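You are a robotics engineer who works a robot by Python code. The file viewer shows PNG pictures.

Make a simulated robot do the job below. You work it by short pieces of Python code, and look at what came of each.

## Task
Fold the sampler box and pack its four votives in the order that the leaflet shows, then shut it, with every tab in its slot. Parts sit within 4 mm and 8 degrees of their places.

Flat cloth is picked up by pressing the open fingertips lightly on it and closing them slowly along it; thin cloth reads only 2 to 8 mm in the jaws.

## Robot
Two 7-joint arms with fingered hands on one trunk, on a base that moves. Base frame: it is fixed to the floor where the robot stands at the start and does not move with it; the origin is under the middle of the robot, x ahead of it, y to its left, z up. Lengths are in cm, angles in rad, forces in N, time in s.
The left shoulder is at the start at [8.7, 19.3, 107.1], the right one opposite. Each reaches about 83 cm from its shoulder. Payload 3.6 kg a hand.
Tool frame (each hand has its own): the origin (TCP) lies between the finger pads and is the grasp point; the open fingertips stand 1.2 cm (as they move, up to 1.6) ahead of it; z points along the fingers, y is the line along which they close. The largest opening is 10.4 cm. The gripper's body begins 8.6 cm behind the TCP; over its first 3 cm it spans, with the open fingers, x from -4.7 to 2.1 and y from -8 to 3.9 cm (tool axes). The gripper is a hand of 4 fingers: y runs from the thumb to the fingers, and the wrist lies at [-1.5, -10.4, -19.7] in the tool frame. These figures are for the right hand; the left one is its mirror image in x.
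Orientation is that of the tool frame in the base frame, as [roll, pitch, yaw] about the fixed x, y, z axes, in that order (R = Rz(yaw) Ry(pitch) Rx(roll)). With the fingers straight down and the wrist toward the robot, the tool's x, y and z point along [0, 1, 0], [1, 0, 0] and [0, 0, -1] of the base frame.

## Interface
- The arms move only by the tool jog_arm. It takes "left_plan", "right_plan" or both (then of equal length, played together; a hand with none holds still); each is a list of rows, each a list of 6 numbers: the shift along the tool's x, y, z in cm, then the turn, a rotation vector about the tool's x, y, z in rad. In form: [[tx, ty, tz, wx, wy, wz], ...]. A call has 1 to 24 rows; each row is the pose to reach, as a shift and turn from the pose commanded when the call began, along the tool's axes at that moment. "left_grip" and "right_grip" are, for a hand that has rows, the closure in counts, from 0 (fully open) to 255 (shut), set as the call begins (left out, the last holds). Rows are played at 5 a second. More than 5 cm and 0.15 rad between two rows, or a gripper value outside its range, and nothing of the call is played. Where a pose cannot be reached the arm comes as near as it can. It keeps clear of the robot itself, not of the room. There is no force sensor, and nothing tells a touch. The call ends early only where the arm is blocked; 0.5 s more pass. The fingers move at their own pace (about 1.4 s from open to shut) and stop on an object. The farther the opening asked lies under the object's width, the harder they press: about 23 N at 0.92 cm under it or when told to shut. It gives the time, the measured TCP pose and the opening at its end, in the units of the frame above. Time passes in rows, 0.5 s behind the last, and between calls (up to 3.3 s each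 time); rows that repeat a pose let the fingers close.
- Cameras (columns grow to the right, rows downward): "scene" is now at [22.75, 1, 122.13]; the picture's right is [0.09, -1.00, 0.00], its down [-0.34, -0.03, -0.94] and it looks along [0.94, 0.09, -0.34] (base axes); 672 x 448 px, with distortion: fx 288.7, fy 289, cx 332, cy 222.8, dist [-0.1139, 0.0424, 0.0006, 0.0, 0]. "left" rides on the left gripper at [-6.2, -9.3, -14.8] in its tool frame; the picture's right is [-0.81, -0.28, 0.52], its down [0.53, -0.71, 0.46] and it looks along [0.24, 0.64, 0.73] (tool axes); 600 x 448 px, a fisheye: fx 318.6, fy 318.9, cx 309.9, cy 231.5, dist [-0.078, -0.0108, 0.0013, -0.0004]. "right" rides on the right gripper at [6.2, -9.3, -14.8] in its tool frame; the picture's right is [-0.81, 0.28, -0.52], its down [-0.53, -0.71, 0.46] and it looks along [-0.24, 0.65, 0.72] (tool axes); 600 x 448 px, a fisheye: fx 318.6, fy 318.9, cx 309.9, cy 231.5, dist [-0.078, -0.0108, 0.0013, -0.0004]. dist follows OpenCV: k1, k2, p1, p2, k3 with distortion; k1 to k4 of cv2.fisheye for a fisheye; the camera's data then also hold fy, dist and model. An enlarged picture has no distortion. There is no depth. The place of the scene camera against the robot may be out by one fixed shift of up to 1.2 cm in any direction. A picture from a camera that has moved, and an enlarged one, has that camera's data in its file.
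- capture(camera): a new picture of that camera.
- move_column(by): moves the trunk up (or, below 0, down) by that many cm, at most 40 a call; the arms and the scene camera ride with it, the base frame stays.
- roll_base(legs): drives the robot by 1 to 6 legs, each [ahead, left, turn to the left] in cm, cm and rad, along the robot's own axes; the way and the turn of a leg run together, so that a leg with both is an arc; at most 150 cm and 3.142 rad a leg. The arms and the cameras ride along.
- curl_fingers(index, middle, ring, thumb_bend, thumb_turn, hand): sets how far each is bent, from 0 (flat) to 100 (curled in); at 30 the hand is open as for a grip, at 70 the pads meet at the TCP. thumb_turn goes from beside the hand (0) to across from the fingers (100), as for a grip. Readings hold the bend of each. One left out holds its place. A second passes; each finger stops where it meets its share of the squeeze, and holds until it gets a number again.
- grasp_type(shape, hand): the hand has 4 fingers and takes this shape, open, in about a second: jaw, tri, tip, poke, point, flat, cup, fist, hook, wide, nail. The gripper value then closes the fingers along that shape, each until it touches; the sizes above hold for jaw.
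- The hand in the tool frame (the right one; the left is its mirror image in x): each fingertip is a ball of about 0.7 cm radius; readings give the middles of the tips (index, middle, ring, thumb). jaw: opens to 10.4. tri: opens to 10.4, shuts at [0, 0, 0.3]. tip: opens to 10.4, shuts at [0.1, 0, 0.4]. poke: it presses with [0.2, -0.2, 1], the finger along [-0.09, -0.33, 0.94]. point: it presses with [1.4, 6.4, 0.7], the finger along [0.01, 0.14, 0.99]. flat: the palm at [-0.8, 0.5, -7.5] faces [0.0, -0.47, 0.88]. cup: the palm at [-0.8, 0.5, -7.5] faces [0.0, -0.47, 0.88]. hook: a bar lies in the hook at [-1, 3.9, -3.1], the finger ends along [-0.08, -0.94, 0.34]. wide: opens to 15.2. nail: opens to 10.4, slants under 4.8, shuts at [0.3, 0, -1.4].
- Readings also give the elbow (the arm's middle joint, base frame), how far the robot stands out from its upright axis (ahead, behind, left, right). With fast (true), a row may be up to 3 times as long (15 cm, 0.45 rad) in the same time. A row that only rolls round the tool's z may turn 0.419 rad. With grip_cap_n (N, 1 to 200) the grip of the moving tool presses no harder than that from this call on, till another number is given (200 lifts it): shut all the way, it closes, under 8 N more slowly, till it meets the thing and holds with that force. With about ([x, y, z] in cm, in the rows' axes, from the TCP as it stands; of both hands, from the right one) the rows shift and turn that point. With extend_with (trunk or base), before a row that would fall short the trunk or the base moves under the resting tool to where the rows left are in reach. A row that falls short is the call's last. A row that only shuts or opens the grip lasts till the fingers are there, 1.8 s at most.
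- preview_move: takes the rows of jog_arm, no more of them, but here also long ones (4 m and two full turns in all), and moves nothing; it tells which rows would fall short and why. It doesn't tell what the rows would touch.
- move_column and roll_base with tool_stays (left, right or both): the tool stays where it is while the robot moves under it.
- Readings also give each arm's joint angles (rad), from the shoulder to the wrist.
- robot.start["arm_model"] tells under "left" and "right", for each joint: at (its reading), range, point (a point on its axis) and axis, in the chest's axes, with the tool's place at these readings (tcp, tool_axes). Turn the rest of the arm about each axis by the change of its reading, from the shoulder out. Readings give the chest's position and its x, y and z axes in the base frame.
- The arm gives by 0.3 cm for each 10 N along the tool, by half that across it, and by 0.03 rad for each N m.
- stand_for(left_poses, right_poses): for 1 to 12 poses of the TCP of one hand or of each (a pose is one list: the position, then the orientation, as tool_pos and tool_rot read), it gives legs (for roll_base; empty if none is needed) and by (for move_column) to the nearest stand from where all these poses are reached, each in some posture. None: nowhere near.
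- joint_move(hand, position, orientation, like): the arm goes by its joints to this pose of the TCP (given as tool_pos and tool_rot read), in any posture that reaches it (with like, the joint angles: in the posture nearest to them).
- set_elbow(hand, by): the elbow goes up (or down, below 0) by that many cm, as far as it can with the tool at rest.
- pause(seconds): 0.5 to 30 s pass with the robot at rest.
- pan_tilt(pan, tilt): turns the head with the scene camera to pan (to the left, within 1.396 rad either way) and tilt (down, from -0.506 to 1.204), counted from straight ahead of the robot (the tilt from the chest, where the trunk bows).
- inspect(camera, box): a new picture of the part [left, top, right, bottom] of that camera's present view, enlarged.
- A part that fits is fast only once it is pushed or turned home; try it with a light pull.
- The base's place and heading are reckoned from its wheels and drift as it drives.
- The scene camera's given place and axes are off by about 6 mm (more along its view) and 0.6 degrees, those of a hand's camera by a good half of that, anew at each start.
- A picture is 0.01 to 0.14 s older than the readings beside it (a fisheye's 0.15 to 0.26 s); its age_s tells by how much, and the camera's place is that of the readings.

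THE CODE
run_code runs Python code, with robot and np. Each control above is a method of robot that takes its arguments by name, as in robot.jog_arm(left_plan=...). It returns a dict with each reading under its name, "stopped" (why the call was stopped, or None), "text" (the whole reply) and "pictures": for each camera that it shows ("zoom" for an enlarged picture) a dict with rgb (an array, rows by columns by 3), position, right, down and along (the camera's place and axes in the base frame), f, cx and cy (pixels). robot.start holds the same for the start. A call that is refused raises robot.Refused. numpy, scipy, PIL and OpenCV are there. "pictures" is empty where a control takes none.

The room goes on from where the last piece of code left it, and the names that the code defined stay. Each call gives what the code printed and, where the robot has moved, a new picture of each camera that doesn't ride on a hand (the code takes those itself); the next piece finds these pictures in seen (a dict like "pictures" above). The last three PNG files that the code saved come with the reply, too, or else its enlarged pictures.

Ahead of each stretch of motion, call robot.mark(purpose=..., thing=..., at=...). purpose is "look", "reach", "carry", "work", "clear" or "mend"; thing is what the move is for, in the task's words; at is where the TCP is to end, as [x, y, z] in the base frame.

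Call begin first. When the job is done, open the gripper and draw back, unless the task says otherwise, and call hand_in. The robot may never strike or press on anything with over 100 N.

Request:
begin()

```text
The code runs in /workdir/runs/start0.
time: 0.0
left_tool_pos: [44.85, 17.96, 116.47]
left_tool_rot: [-3.14, 0.0, 1.571]
left_opening: 10.35
left_shape: jaw
left_bend: [30.0, 30.0, 30.0, 30.0, 97.0]
left_fingertips: [[-0.69, 5.75, 0.31], [1.14, 5.86, 0.42], [2.81, 6.03, 0.04], [0.05, -5.87, 0.28]]
left_joint angles: [2.55, 0.829, -0.969, 1.934, 1.541, -2.011, 1.045]
left_elbow: [29.45, 40.59, 116.97]
right_tool_pos: [40.42, -24.71, 119.69]
right_tool_rot: [-3.142, 0.0, 1.572]
right_opening: 10.37
right_shape: jaw
right_bend: [30.0, 30.0, 30.0, 30.0, 97.0]
right_fingertips: [[0.58, 5.79, 0.26], [-1.15, 5.86, 0.46], [-2.84, 5.9, 0.06], [0.04, -5.93, 0.29]]
right_joint angles: [0.674, 2.231, 0.695, 1.916, 2.091, -1.405, 0.702]
right_elbow: [9.56, -42.68, 127.87]
trunk travel left (down, up): [-30.0, 23.6]
robot x, y, heading: [0.12, -0.42, 0.002]
stands out: [52.5, 28.4, 48.3, 50.6]
chest position: [7.1, 0.03, 108.26]
chest axes: [[0.8266, 0.0, -0.5628], [0.0, 1.0, 0.0], [0.5628, 0.0, 0.8266]]
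head pan, tilt: [0.091, 0.346]
at 0 s; pictures: scene
```

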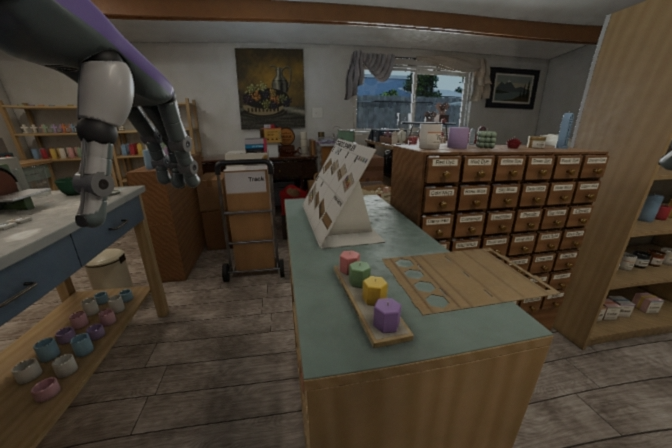

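```python
import numpy as np, cv2
from PIL import Image
print(robot.start.keys())
print({k:(v if k!='rgb' else v.shape) for k,v in robot.start['pictures']['scene'].items()})
print(robot.start['arm_model'])
r=robot.inspect(camera='scene',box=[280,130,400,260])
Image.fromarray(r['pictures']['zoom']['rgb']).save('a.png')
r=robot.inspect(camera='scene',box=[370,220,580,340])
Image.fromarray(r['pictures']['zoom']['rgb']).save('b.png')
r=robot.inspect(camera='scene',box=[310,230,450,360])
Image.fromarray(r['pictures']['zoom']['rgb']).save('c.png')
print({k:(v if k!='rgb' else v.shape) for k,v in r['pictures']['zoom'].items()})
print(r['text'])
```

```text
dict_keys(['stopped', 'text', 'time', 'left_tool_pos', 'left_tool_rot', 'left_opening', 'left_shape', 'left_bend', 'left_fingertips', 'left_joint angles', 'left_elbow', 'right_tool_pos', 'right_tool_rot', 'right_opening', 'right_shape', 'right_bend', 'right_fingertips', 'right_joint angles', 'right_elbow', 'trunk travel left (down, up)', 'robot x, y, heading', 'stands out', 'chest position', 'chest axes', 'head pan, tilt', 'pictures', 'arm_model'])
{'position': array([ 22.75,   1.  , 122.13]), 'right': array([ 0.0907, -0.9959,  0.    ]), 'down': array([-0.3375, -0.0307, -0.9408]), 'along': array([ 0.937 ,  0.0853, -0.3389]), 'f': 288.7, 'cx': 332.0, 'cy': 222.8, 'fy': 289.0, 'dist': array([-0.1139,  0.0424,  0.0006,  0.    ,  0.    ]), 'model': 'radial', 'age_s': 0.024, 'rgb': (448, 672, 3)}
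{'left': {'at': [2.54923, 0.82955, -0.96831, 1.93452, 1.5413, -2.0101, 1.04493], 'range': [[-1.15192, 2.96706], [-0.40143, 2.56563], [-2.56563, 2.56563], [0.03491, 2.51327], [-2.86234, 2.86234], [-2.00713, 2.00713], [-3.00197, 3.00197]], 'point': [[2.0, 12.46, 0.0], [2.0, 19.26, 0.0], [5.53, 26.17, 5.24], [13.38, 40.65, 19.87], [11.91, 34.88, 27.48], [6.89, 19.55, 38.59], [12.1, 19.55, 36.82]], 'axis': [[0.0, -1.0, 0.0], [-0.8296, 0.0, 0.5583], [-0.3769, -0.7377, -0.5601], [0.917, -0.3826, -0.1132], [0.2563, 0.7824, -0.5676], [-0.2786, -0.5025, -0.8185], [-0.9467, 0.0002, 0.3221]], 'slides': [False, False, False, False, False, False, False], 'tcp': [26.62, 18.05, 28.16], 'tool_axes': [[0.0, 1.0, -0.0008], [0.827, 0.0004, 0.5623], [0.5623, -0.0006, -0.827]]}, 'right': {'at': [0.6744, 2.23053, 0.69482, 1.91672, 2.09021, -1.40569, 0.70162], 'range': [[-1.15192, 2.96706], [-0.40143, 2.56563], [-2.56563, 2.56563], [0.03491, 2.51327], [-2.86234, 2.86234], [-2.00713, 2.00713], [-3.00197, 3.00197]], 'point': [[2.0, -12.46, 0.0], [2.0, -19.26, 0.0], [-1.58, -26.66, 4.48], [-9.11, -42.77, 17.49], [-6.22, -38.68, 25.75], [1.55, -26.2, 38.69], [6.76, -26.2, 36.93]], 'axis': [[0.0, -1.0, 0.0], [-0.7811, 0.0, -0.6245], [-0.3828, -0.7901, 0.4787], [-0.8791, 0.4709, 0.0743], [0.3971, 0.6371, 0.6606], [0.2074, -0.7635, 0.6116], [0.9471, 0.0003, -0.3209]], 'slides': [False, False, False, False, False, False, False], 'tcp': [21.29, -24.7, 28.28], 'tool_axes': [[-0.0004, 1.0, -0.0003], [0.8263, 0.0005, 0.5633], [0.5633, -0.0001, -0.8263]]}}
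{'position': array([ 22.75,   1.  , 122.13]), 'right': array([ 0.0907, -0.9959,  0.    ]), 'down': array([-0.3375, -0.0307, -0.9408]), 'along': array([ 0.937 ,  0.0853, -0.3389]), 'f': 954.6, 'cx': 169.8, 'cy': -23.9, 'age_s': 0.024, 'rgb': (448, 672, 3)}
3.31 times; it has an f, cx and cy of its own
at 0 s; pictures: a.png, b.png, c.png
```

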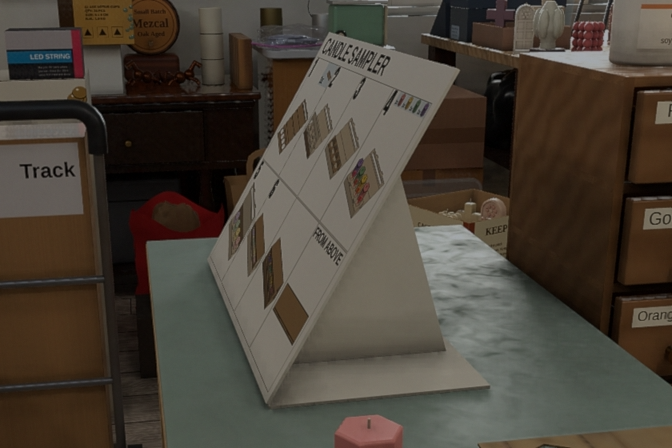

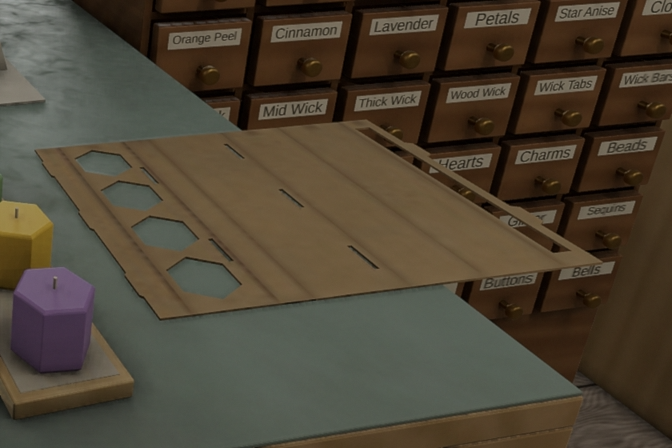

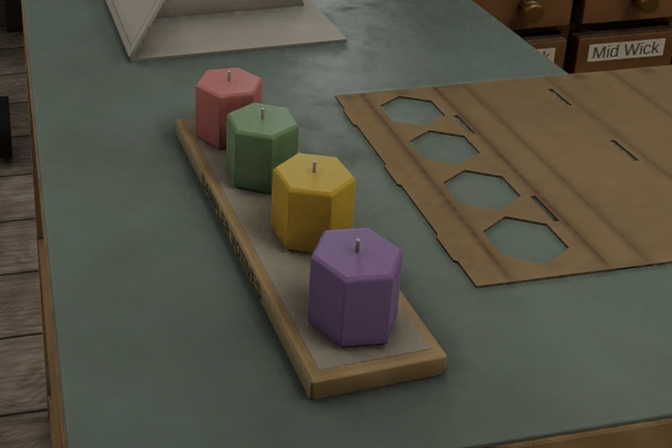

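```python
np.set_printoptions(precision=2,suppress=True,linewidth=160)
def ray(p,uv):
    uv=np.array(uv,float).reshape(-1,1,2)
    K=np.array([[p['f'],0,p['cx']],[0,p.get('fy',p['f']),p['cy']],[0,0,1]])
    m=p.get('model')
    if m=='radial':
        n=cv2.undistortPointsIter(uv,K,np.array(p['dist'],float),None,None,(cv2.TERM_CRITERIA_COUNT|cv2.TERM_CRITERIA_EPS,50,1e-9)).reshape(-1,2)
    elif m=='fisheye':
        n=cv2.fisheye.undistortPoints(uv,K,np.array(p['dist'],float)).reshape(-1,2)
    else:
        n=(uv.reshape(-1,2)-[p['cx'],p['cy']])/[p['f'],p.get('fy',p['f'])]
    d=n[:,:1]*np.array(p['right'])+n[:,1:]*np.array(p['down'])+np.array(p['along'])
    return d/np.linalg.norm(d,axis=1,keepdims=True)
def onz(p,uv,z):
    d=ray(p,uv); o=np.array(p['position'])
    return o+d*((z-o[2])/d[:,2:3])
def proj(p,P):
    P=np.array(P,float).reshape(-1,3)-np.array(p['position'])
    c=np.stack([P@np.array(p['right']),P@np.array(p['down']),P@np.array(p['along'])],1)
    K=np.array([[p['f'],0,p['cx']],[0,p.get('fy',p['f']),p['cy']],[0,0,1]])
    m=p.get('model')
    if m=='radial':
        return cv2.projectPoints(c,np.zeros(3),np.zeros(3),K,np.array(p['dist'],float))[0].reshape(-1,2)
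    if m=='fisheye':
        return cv2.fisheye.projectPoints(c.reshape(-1,1,3),np.zeros(3),np.zeros(3),K,np.array(p['dist'],float))[0].reshape(-1,2)
    return c[:,:2]/c[:,2:]*[p['f'],p.get('fy',p['f'])]+[p['cx'],p['cy']]
S0=robot.start['pictures']['scene']
print('floor',onz(S0,[(165,317),(226,281),(282,278),(583,347),(672,338),(180,281),(100,330),(5,440)],0))
for z in (80,85,90,95):
    print(z,onz(S0,[(303,380),(553,335),(286,199),(378,196),(383,259),(421,315),(559,293),(483,249),(386,300),(349,253),(321,248)],z))
Image.fromarray(S0['rgb']).resize((1344,896),Image.LANCZOS).save('a.png')
```

```text
floor [[ 164.77  126.51    0.  ]
 [ 214.18  104.72    0.  ]
 [ 223.9    60.47    0.  ]
 [ 159.27 -135.12    0.  ]
 [ 172.51 -194.72    0.  ]
 [ 209.42  142.94    0.  ]
 [ 146.95  160.64    0.  ]
 [  85.89  142.06    0.  ]]
80 [[ 58.6    9.33  80.  ]
 [ 73.09 -41.94  80.  ]
 [176.1   40.87  80.  ]
 [187.54 -10.93  80.  ]
 [106.64  -7.79  80.  ]
 [ 78.6  -14.56  80.  ]
 [ 89.75 -53.83  80.  ]
 [116.99 -43.9   80.  ]
 [ 84.05  -6.92  80.  ]
 [110.12   3.25  80.  ]
 [113.22  13.07  80.  ]]
85 [[ 54.34   8.34  85.  ]
 [ 67.11 -36.84  85.  ]
 [157.9   36.14  85.  ]
 [167.99  -9.51  85.  ]
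 [ 96.68  -6.75  85.  ]
 [ 71.97 -12.71  85.  ]
 [ 81.8  -47.33  85.  ]
 [105.81 -38.57  85.  ]
 [ 76.78  -5.98  85.  ]
 [ 99.75   2.98  85.  ]
 [102.48  11.64  85.  ]]
90 [[ 50.09   7.35  90.  ]
 [ 61.14 -31.74  90.  ]
 [139.7   31.41  90.  ]
 [148.43  -8.1   90.  ]
 [ 86.73  -5.7   90.  ]
 [ 65.34 -10.87  90.  ]
 [ 73.85 -40.82  90.  ]
 [ 94.62 -33.24  90.  ]
 [ 69.5   -5.04  90.  ]
 [ 89.38   2.72  90.  ]
 [ 91.75  10.2   90.  ]]
95 [[ 45.83   6.36  95.  ]
 [ 55.17 -26.65  95.  ]
 [121.5   26.68  95.  ]
 [128.87  -6.68  95.  ]
 [ 76.77  -4.66  95.  ]
 [ 58.71  -9.02  95.  ]
 [ 65.9  -34.31  95.  ]
 [ 83.44 -27.91  95.  ]
 [ 62.23  -4.1   95.  ]
 [ 79.02   2.45  95.  ]
 [ 81.01   8.77  95.  ]]
at 0 s; pictures: a.png
```

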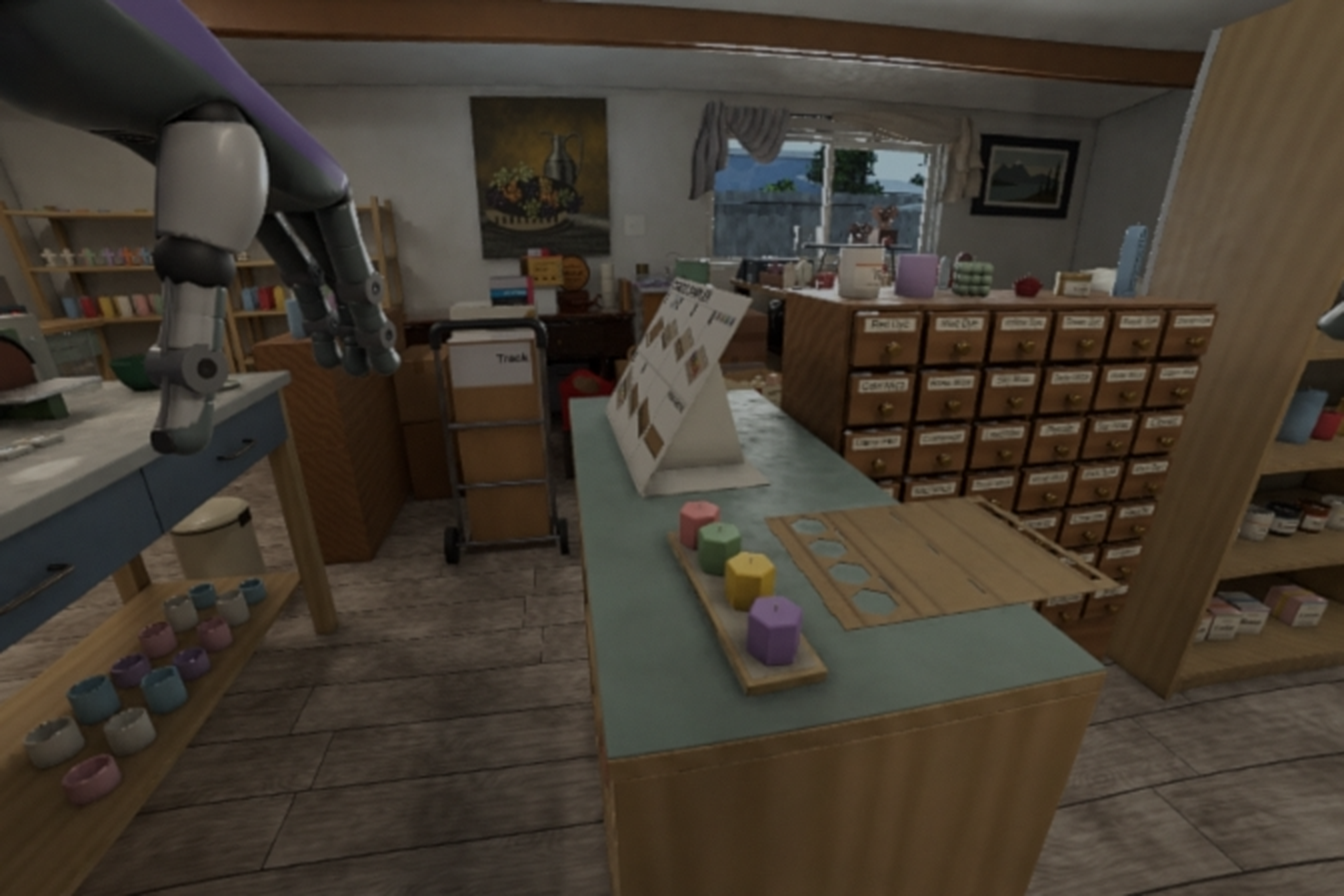

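```python
d=ray(S0,[(144,187)])[0];o=S0['position']
t=np.hypot(165-o[0],126.5-o[1])/np.hypot(*d[:2]);top=o+d*t;print(top)
print(onz(S0,[(144,187),(70,226),(0,268)],top[2]))
robot.mark(purpose='look',thing='aisle in front of the counter',at=[44.85,17.96,116.47])
r=robot.pan_tilt(pan=0.95,tilt=0.75)
print(r['text'])
S1=r['pictures']['scene']
```

```text
[168.27 122.69  87.84]
[[168.27 122.69  87.84]
 [105.62 104.68  87.84]
 [ 75.73  91.89  87.84]]
time: 1.6
left_tool_pos: [44.85, 17.96, 116.47]
left_tool_rot: [-3.14, 0.0, 1.571]
left_opening: 10.35
left_shape: jaw
left_bend: [30.0, 30.0, 30.0, 30.0, 97.0]
left_fingertips: [[-0.69, 5.75, 0.31], [1.14, 5.86, 0.42], [2.81, 6.03, 0.04], [0.05, -5.87, 0.28]]
left_joint angles: [2.55, 0.829, -0.969, 1.934, 1.541, -2.011, 1.045]
left_elbow: [29.45, 40.59, 116.97]
right_tool_pos: [40.41, -24.71, 119.69]
right_tool_rot: [-3.142, 0.0, 1.572]
right_opening: 10.37
right_shape: jaw
right_bend: [30.0, 30.0, 30.0, 30.0, 97.0]
right_fingertips: [[0.58, 5.79, 0.26], [-1.15, 5.86, 0.46], [-2.84, 5.9, 0.06], [0.04, -5.93, 0.29]]
right_joint angles: [0.674, 2.231, 0.695, 1.916, 2.091, -1.405, 0.702]
right_elbow: [9.56, -42.68, 127.87]
trunk travel left (down, up): [-30.0, 23.6]
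robot x, y, heading: [0.12, -0.42, 0.002]
stands out: [52.5, 28.4, 48.3, 50.6]
chest position: [7.1, 0.03, 108.26]
chest axes: [[0.8266, 0.0, -0.5628], [0.0, 1.0, 0.0], [0.5628, 0.0, 0.8266]]
head pan, tilt: [0.951, 0.749]
Traceback (most recent call last):
  File "code3", line 8, in <module>
    S1=r['pictures']['scene']
       ~~~~~~~~~~~~~^^^^^^^^^
KeyError: 'scene'
at 2 s; pictures: scene
```

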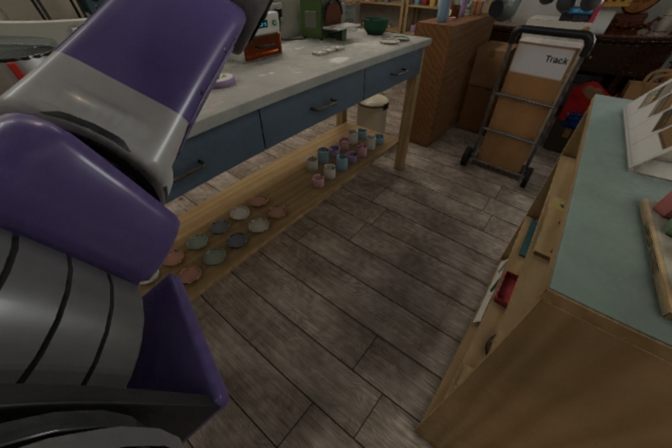

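```python
S1=seen['scene']
print({k:v for k,v in S1.items() if k!='rgb'})
foot=onz(S1,[(418,432)],0)[0];print('foot',foot)
print('leg',onz(S1,[(399,169),(406,168),(461,165),(525,186)],0))
for z in (80,85,88,90,92):
    print(z,onz(S1,[(549,289),(594,96)],z), onz(S1,[(432,39),(300,88),(190,127)],z))
Image.fromarray(S1['rgb']).resize((1344,896),Image.LANCZOS).save('a.png')
r=robot.inspect(camera='scene',box=[400,130,640,448])
Image.fromarray(r['pictures']['zoom']['rgb']).save('b.png')
```

```text
{'position': array([ 17.38,   7.81, 117.93]), 'right': array([ 0.81, -0.58,  0.  ]), 'down': array([-0.4 , -0.55, -0.73]), 'along': array([ 0.43,  0.6 , -0.68]), 'f': 288.7, 'cx': 332.0, 'cy': 222.8, 'fy': 289.0, 'dist': array([-0.11,  0.04,  0.  ,  0.  ,  0.  ]), 'model': 'radial', 'age_s': 0.021}
foot [53.36  6.61  0.  ]
leg [[167.47 130.36   0.  ]
 [172.98 128.29   0.  ]
 [213.25 106.45   0.  ]
 [229.87  60.99   0.  ]]
80 [[ 60.64   7.71  80.  ]
 [178.7   40.79  80.  ]] [[216.39 159.89  80.  ]
 [ 77.46 114.45  80.  ]
 [ 30.32 103.83  80.  ]]
85 [[ 54.94   7.72  85.  ]
 [157.43  36.44  85.  ]] [[190.16 139.84  85.  ]
 [ 69.54 100.4   85.  ]
 [ 28.62  91.18  85.  ]]
88 [[ 51.52   7.73  88.  ]
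 [144.68  33.84  88.  ]] [[174.42 127.82  88.  ]
 [ 64.79  91.96  88.  ]
 [ 27.59  83.58  88.  ]]
90 [[ 49.24   7.74  90.  ]
 [136.17  32.1   90.  ]] [[163.92 119.8   90.  ]
 [ 61.62  86.34  90.  ]
 [ 26.91  78.52  90.  ]]
92 [[ 46.96   7.74  92.  ]
 [127.66  30.36  92.  ]] [[153.43 111.78  92.  ]
 [ 58.45  80.71  92.  ]
 [ 26.23  73.45  92.  ]]
at 2 s; pictures: a.png, b.png
```

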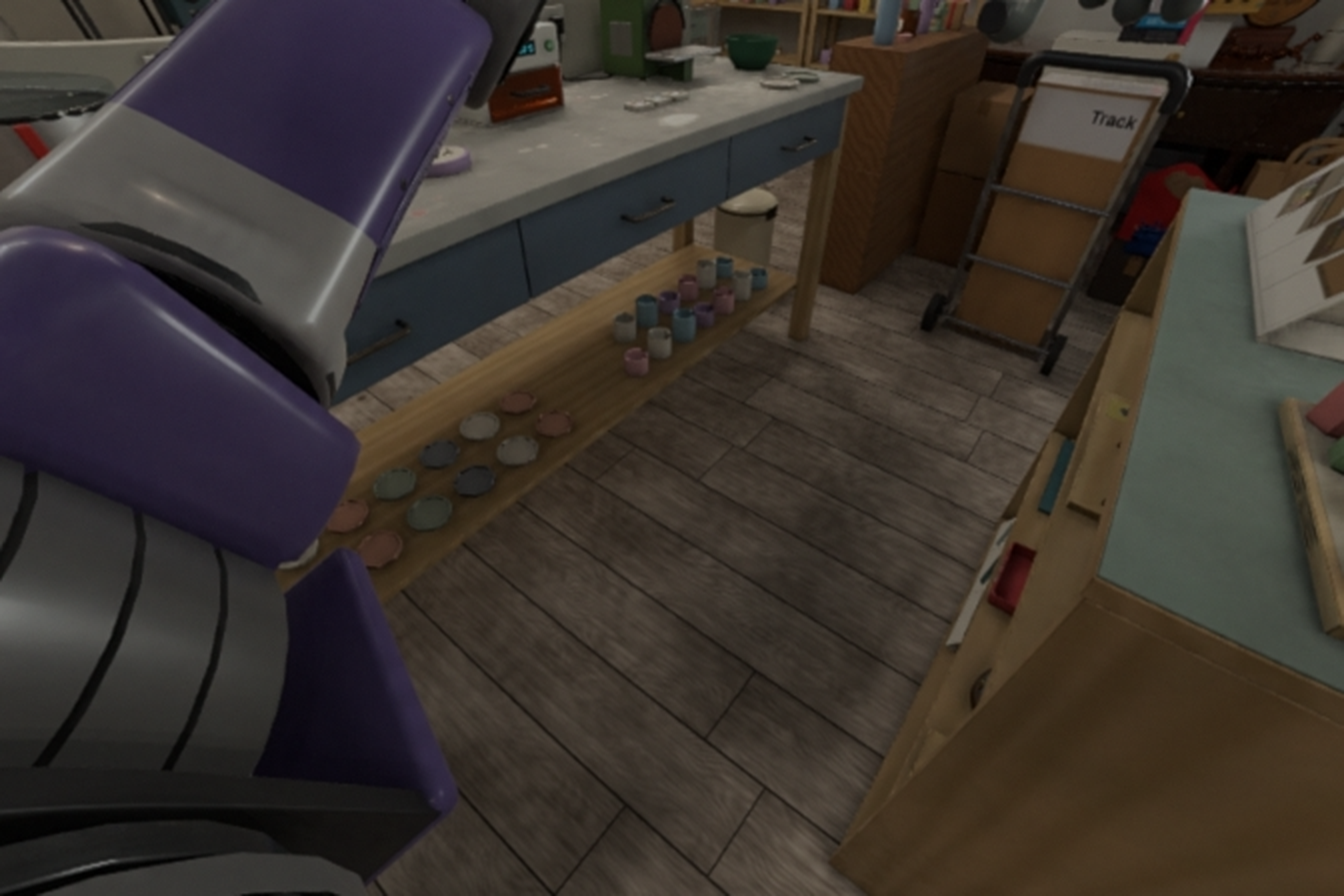

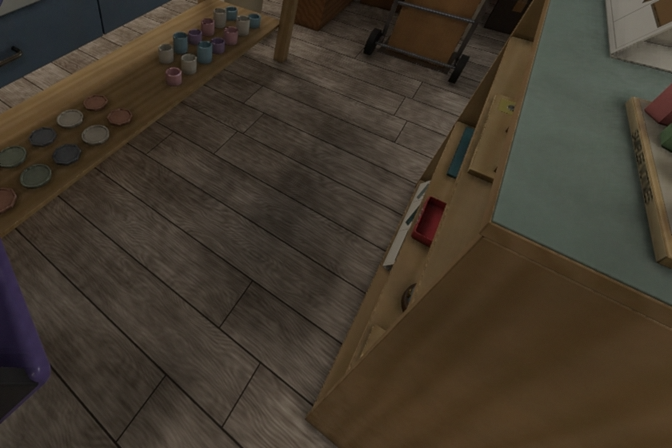

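```python
r=robot.capture(camera='left');L0=r['pictures']['left'];Image.fromarray(L0['rgb']).resize((1200,896),Image.LANCZOS).save('a.png')
r=robot.capture(camera='right');R0=r['pictures']['right'];Image.fromarray(R0['rgb']).resize((1200,896),Image.LANCZOS).save('b.png')
print({k:v for k,v in L0.items() if k!='rgb'});print({k:v for k,v in R0.items() if k!='rgb'})
```

```text
{'position': array([ 35.56,  11.84, 131.2 ]), 'right': array([-0.28, -0.81, -0.52]), 'down': array([-0.71,  0.53, -0.46]), 'along': array([ 0.64,  0.24, -0.73]), 'f': 318.6, 'cx': 309.9, 'cy': 231.5, 'fy': 318.9, 'dist': array([-0.08, -0.01,  0.  , -0.  ]), 'model': 'fisheye', 'age_s': 0.169}
{'position': array([ 31.31, -18.61, 134.36]), 'right': array([ 0.27, -0.81,  0.52]), 'down': array([-0.71, -0.53, -0.46]), 'along': array([ 0.64, -0.24, -0.72]), 'f': 318.6, 'cx': 309.9, 'cy': 231.5, 'fy': 318.9, 'dist': array([-0.08, -0.01,  0.  , -0.  ]), 'model': 'fisheye', 'age_s': 0.196}
at 2 s; pictures: a.png, b.png
```

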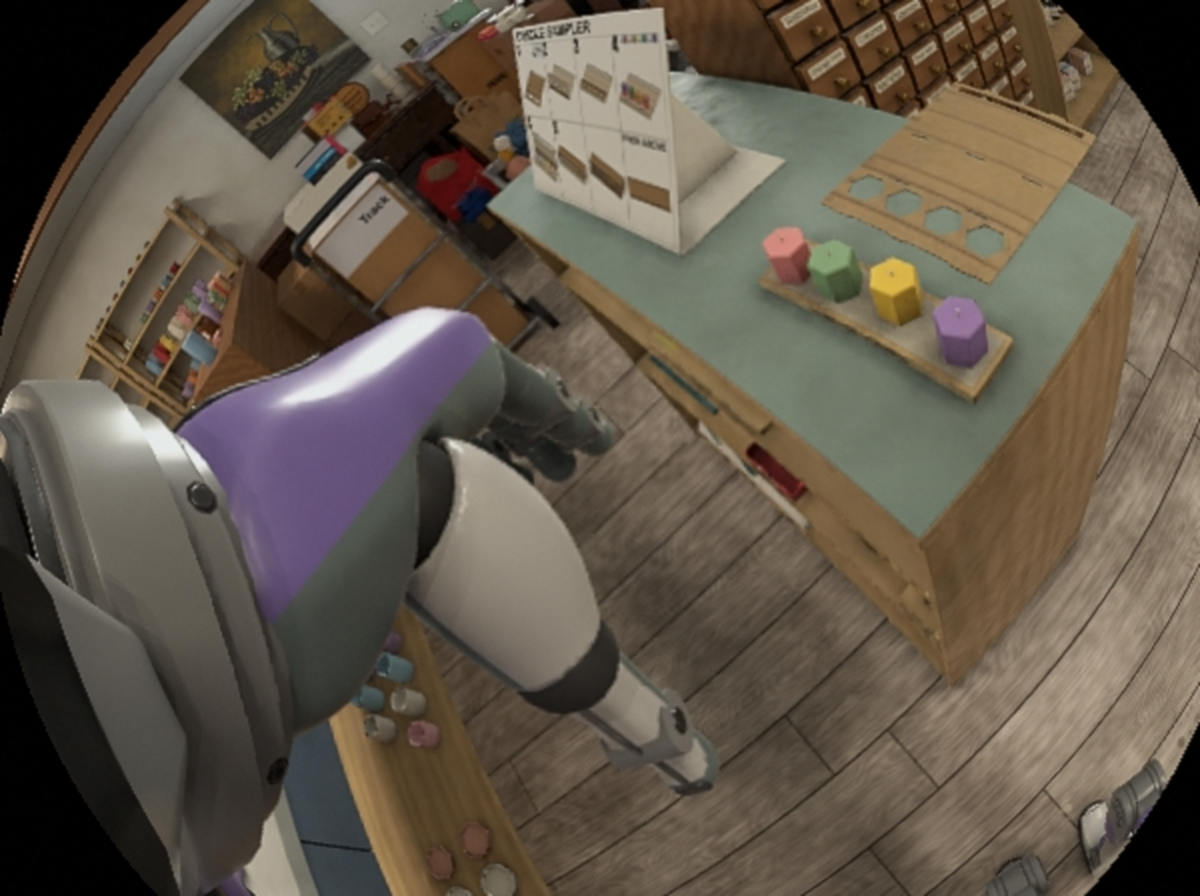

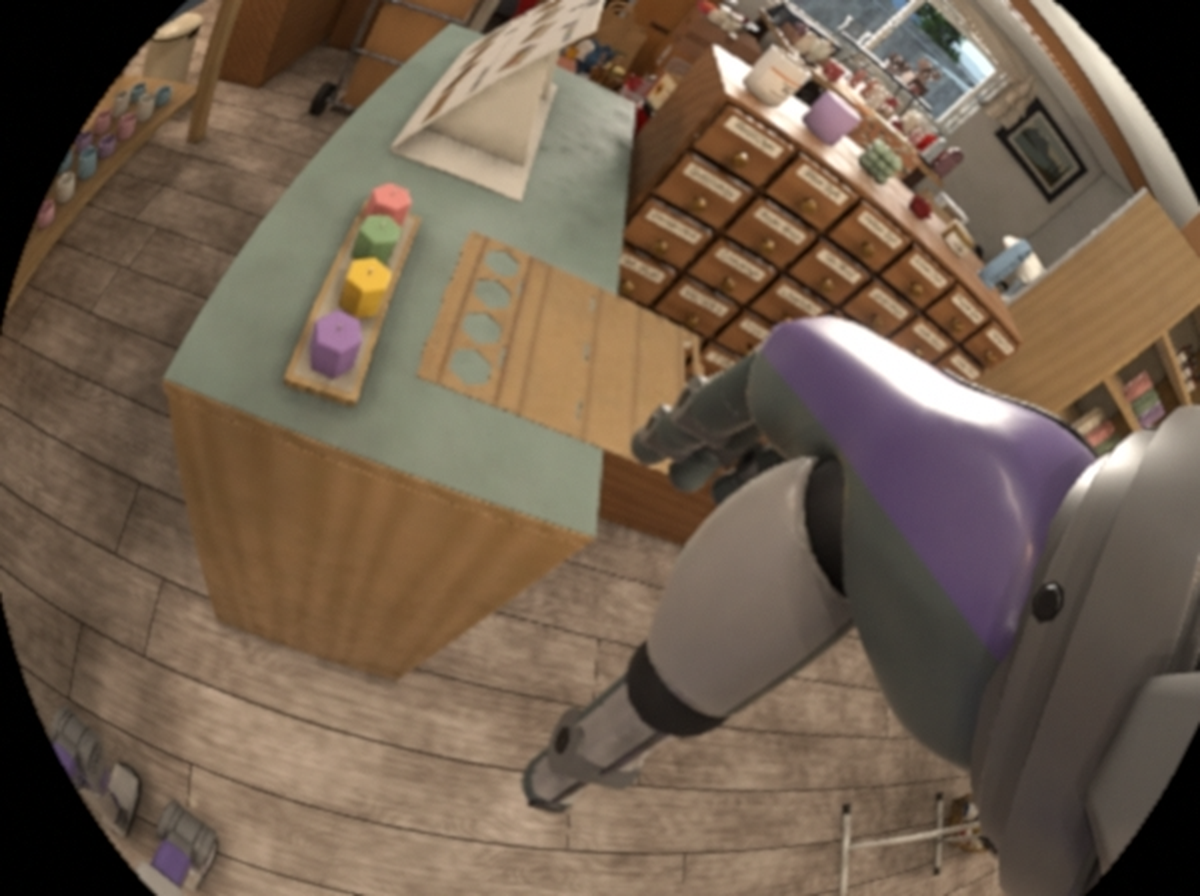

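```python
r=robot.inspect(camera='left',box=[250,0,350,75]);Z1=r['pictures']['zoom'];print(r['text'],Z1['rgb'].shape)
Image.fromarray(Z1['rgb']).resize((1200,896),Image.LANCZOS).save('a.png')
r=robot.inspect(camera='left',box=[250,52,350,127]);Z2=r['pictures']['zoom']
Image.fromarray(Z2['rgb']).resize((1200,896),Image.LANCZOS).save('b.png')
r=robot.inspect(camera='left',box=[405,35,555,147]);Z3=r['pictures']['zoom']
Image.fromarray(Z3['rgb']).resize((1200,896),Image.LANCZOS).save('c.png')
```

```text
4.35 times; it has an f, cx and cy of its own (600, 600, 3)
at 2 s; pictures: a.png, b.png, c.png
```

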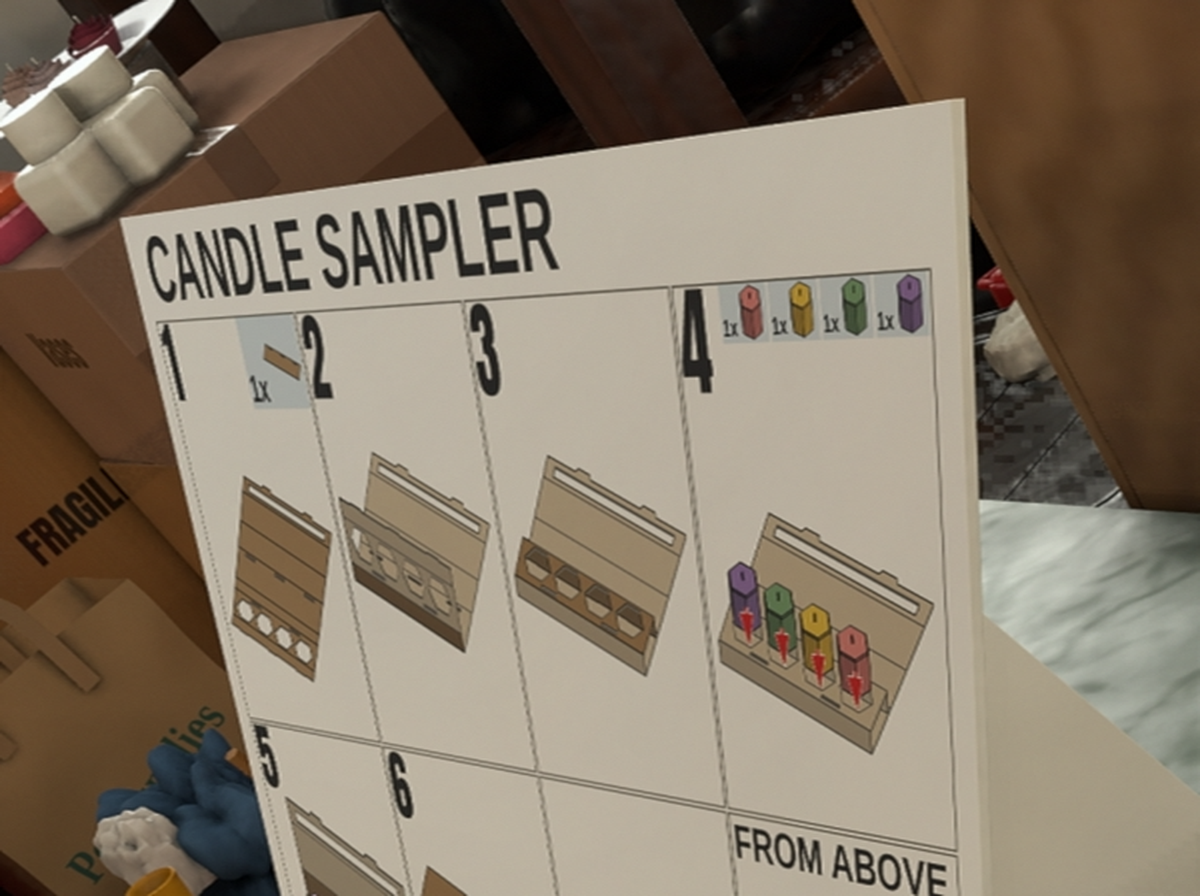

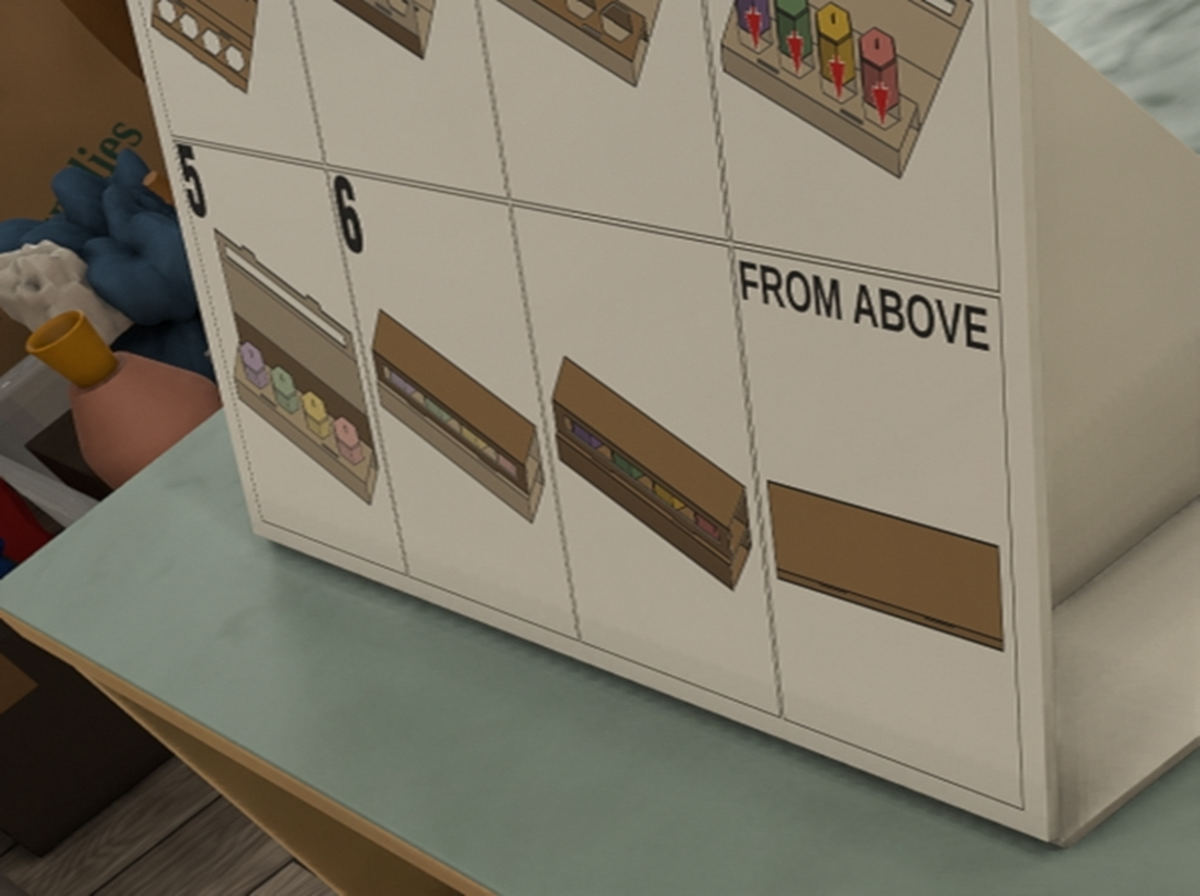

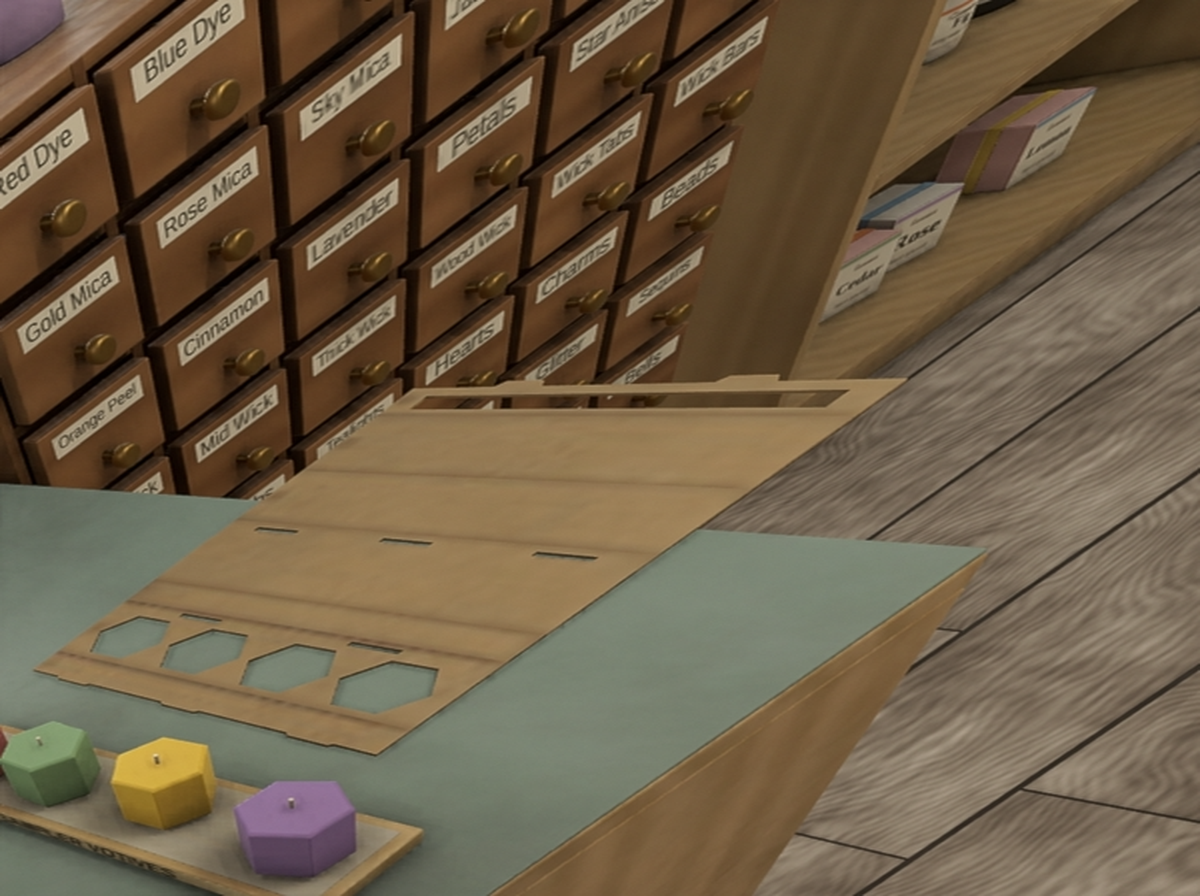

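```python
def rs(uv): return np.array(uv,float)*[600/1200,600/896]
bl=onz(Z2,rs([(254,531)]),86.2)[0];br=onz(Z2,rs([(1052,843)]),86.2)[0]
dtl=ray(Z1,rs([(121,217)]))[0];dtr=ray(Z1,rs([(952,100)]))[0]
e=(br-bl)/np.linalg.norm(br-bl);o=Z1['position']
tl=o+dtl*((bl-o)@e)/(dtl@e);tr=o+dtr*((br-o)@e)/(dtr@e)
print(bl,br,tl,tr)
def render(pics,O,ex,ey,w,h,s):
    # plane picture: O top-left, ex right, ey down, size in cm, s px per cm
    X,Y=np.meshgrid((np.arange(int(w*s))+.5)/s,(np.arange(int(h*s))+.5)/s)
    P=np.array(O)+X[...,None]*np.array(ex)+Y[...,None]*np.array(ey)
    out=np.zeros(X.shape+(3,),np.float32);best=np.zeros(X.shape)
    for p in pics:
        uv=proj(p,P.reshape(-1,3)).reshape(X.shape+(2,)).astype(np.float32)
        H,W=p['rgb'].shape[:2]
        m=np.minimum(np.minimum(uv[...,0],W-1-uv[...,0]),np.minimum(uv[...,1],H-1-uv[...,1]))
        im=cv2.remap(p['rgb'],uv[...,0],uv[...,1],cv2.INTER_CUBIC)
        k=m>best;out[k]=im[k];best[k]=m[k]
    return out.astype(np.uint8)
def zoomat(cam,P,half,base=None):
    base=base or robot.capture(camera=cam)['pictures'][cam]
    u,v=proj(base,P)[0];H,W=base['rgb'].shape[:2]
    hx=half;hy=half*(H/W if cam=='scene' else 1)
    u=min(max(u,hx),W-hx);v=min(max(v,hy),H-hy)
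    return robot.inspect(camera=cam,box=[int(round(u-hx)),int(round(v-hy)),int(round(u+hx)),int(round(v+hy))])['pictures']['zoom']
ey=((bl-tl)+(br-tr))/2;hh=np.linalg.norm(ey);ey/=hh;ww=np.linalg.norm(br-bl)
zs=[zoomat('left',tl+e*ww*a+ey*hh*b,30,L0) for a in (0.15,0.4,0.65,0.9) for b in (0.3,0.75)]
print([z['f'] for z in zs])
im=render(zs,tl,e,ey,ww,hh,40);print(im.shape)
Image.fromarray(im).save('a.png')
Image.fromarray(render(zs,tl+ey*hh*0.2,e,ey,ww/2,hh*0.33,70)).save('b.png')
Image.fromarray(render(zs,tl+ey*hh*0.12+e*ww/2,e,ey,ww/2,hh*0.41,70)).save('c.png')
```

```text
[140.6   23.04  86.2 ] [97.71 10.25 86.2 ] [145.15   7.78 113.44] [102.22  -4.87 113.35]
[1687.9, 2148.0, 1745.4, 2238.3, 1804.6, 2238.3, 1809.5, 2238.3]
(1259, 1790, 3)
at 2 s; pictures: a.png, b.png, c.png
```

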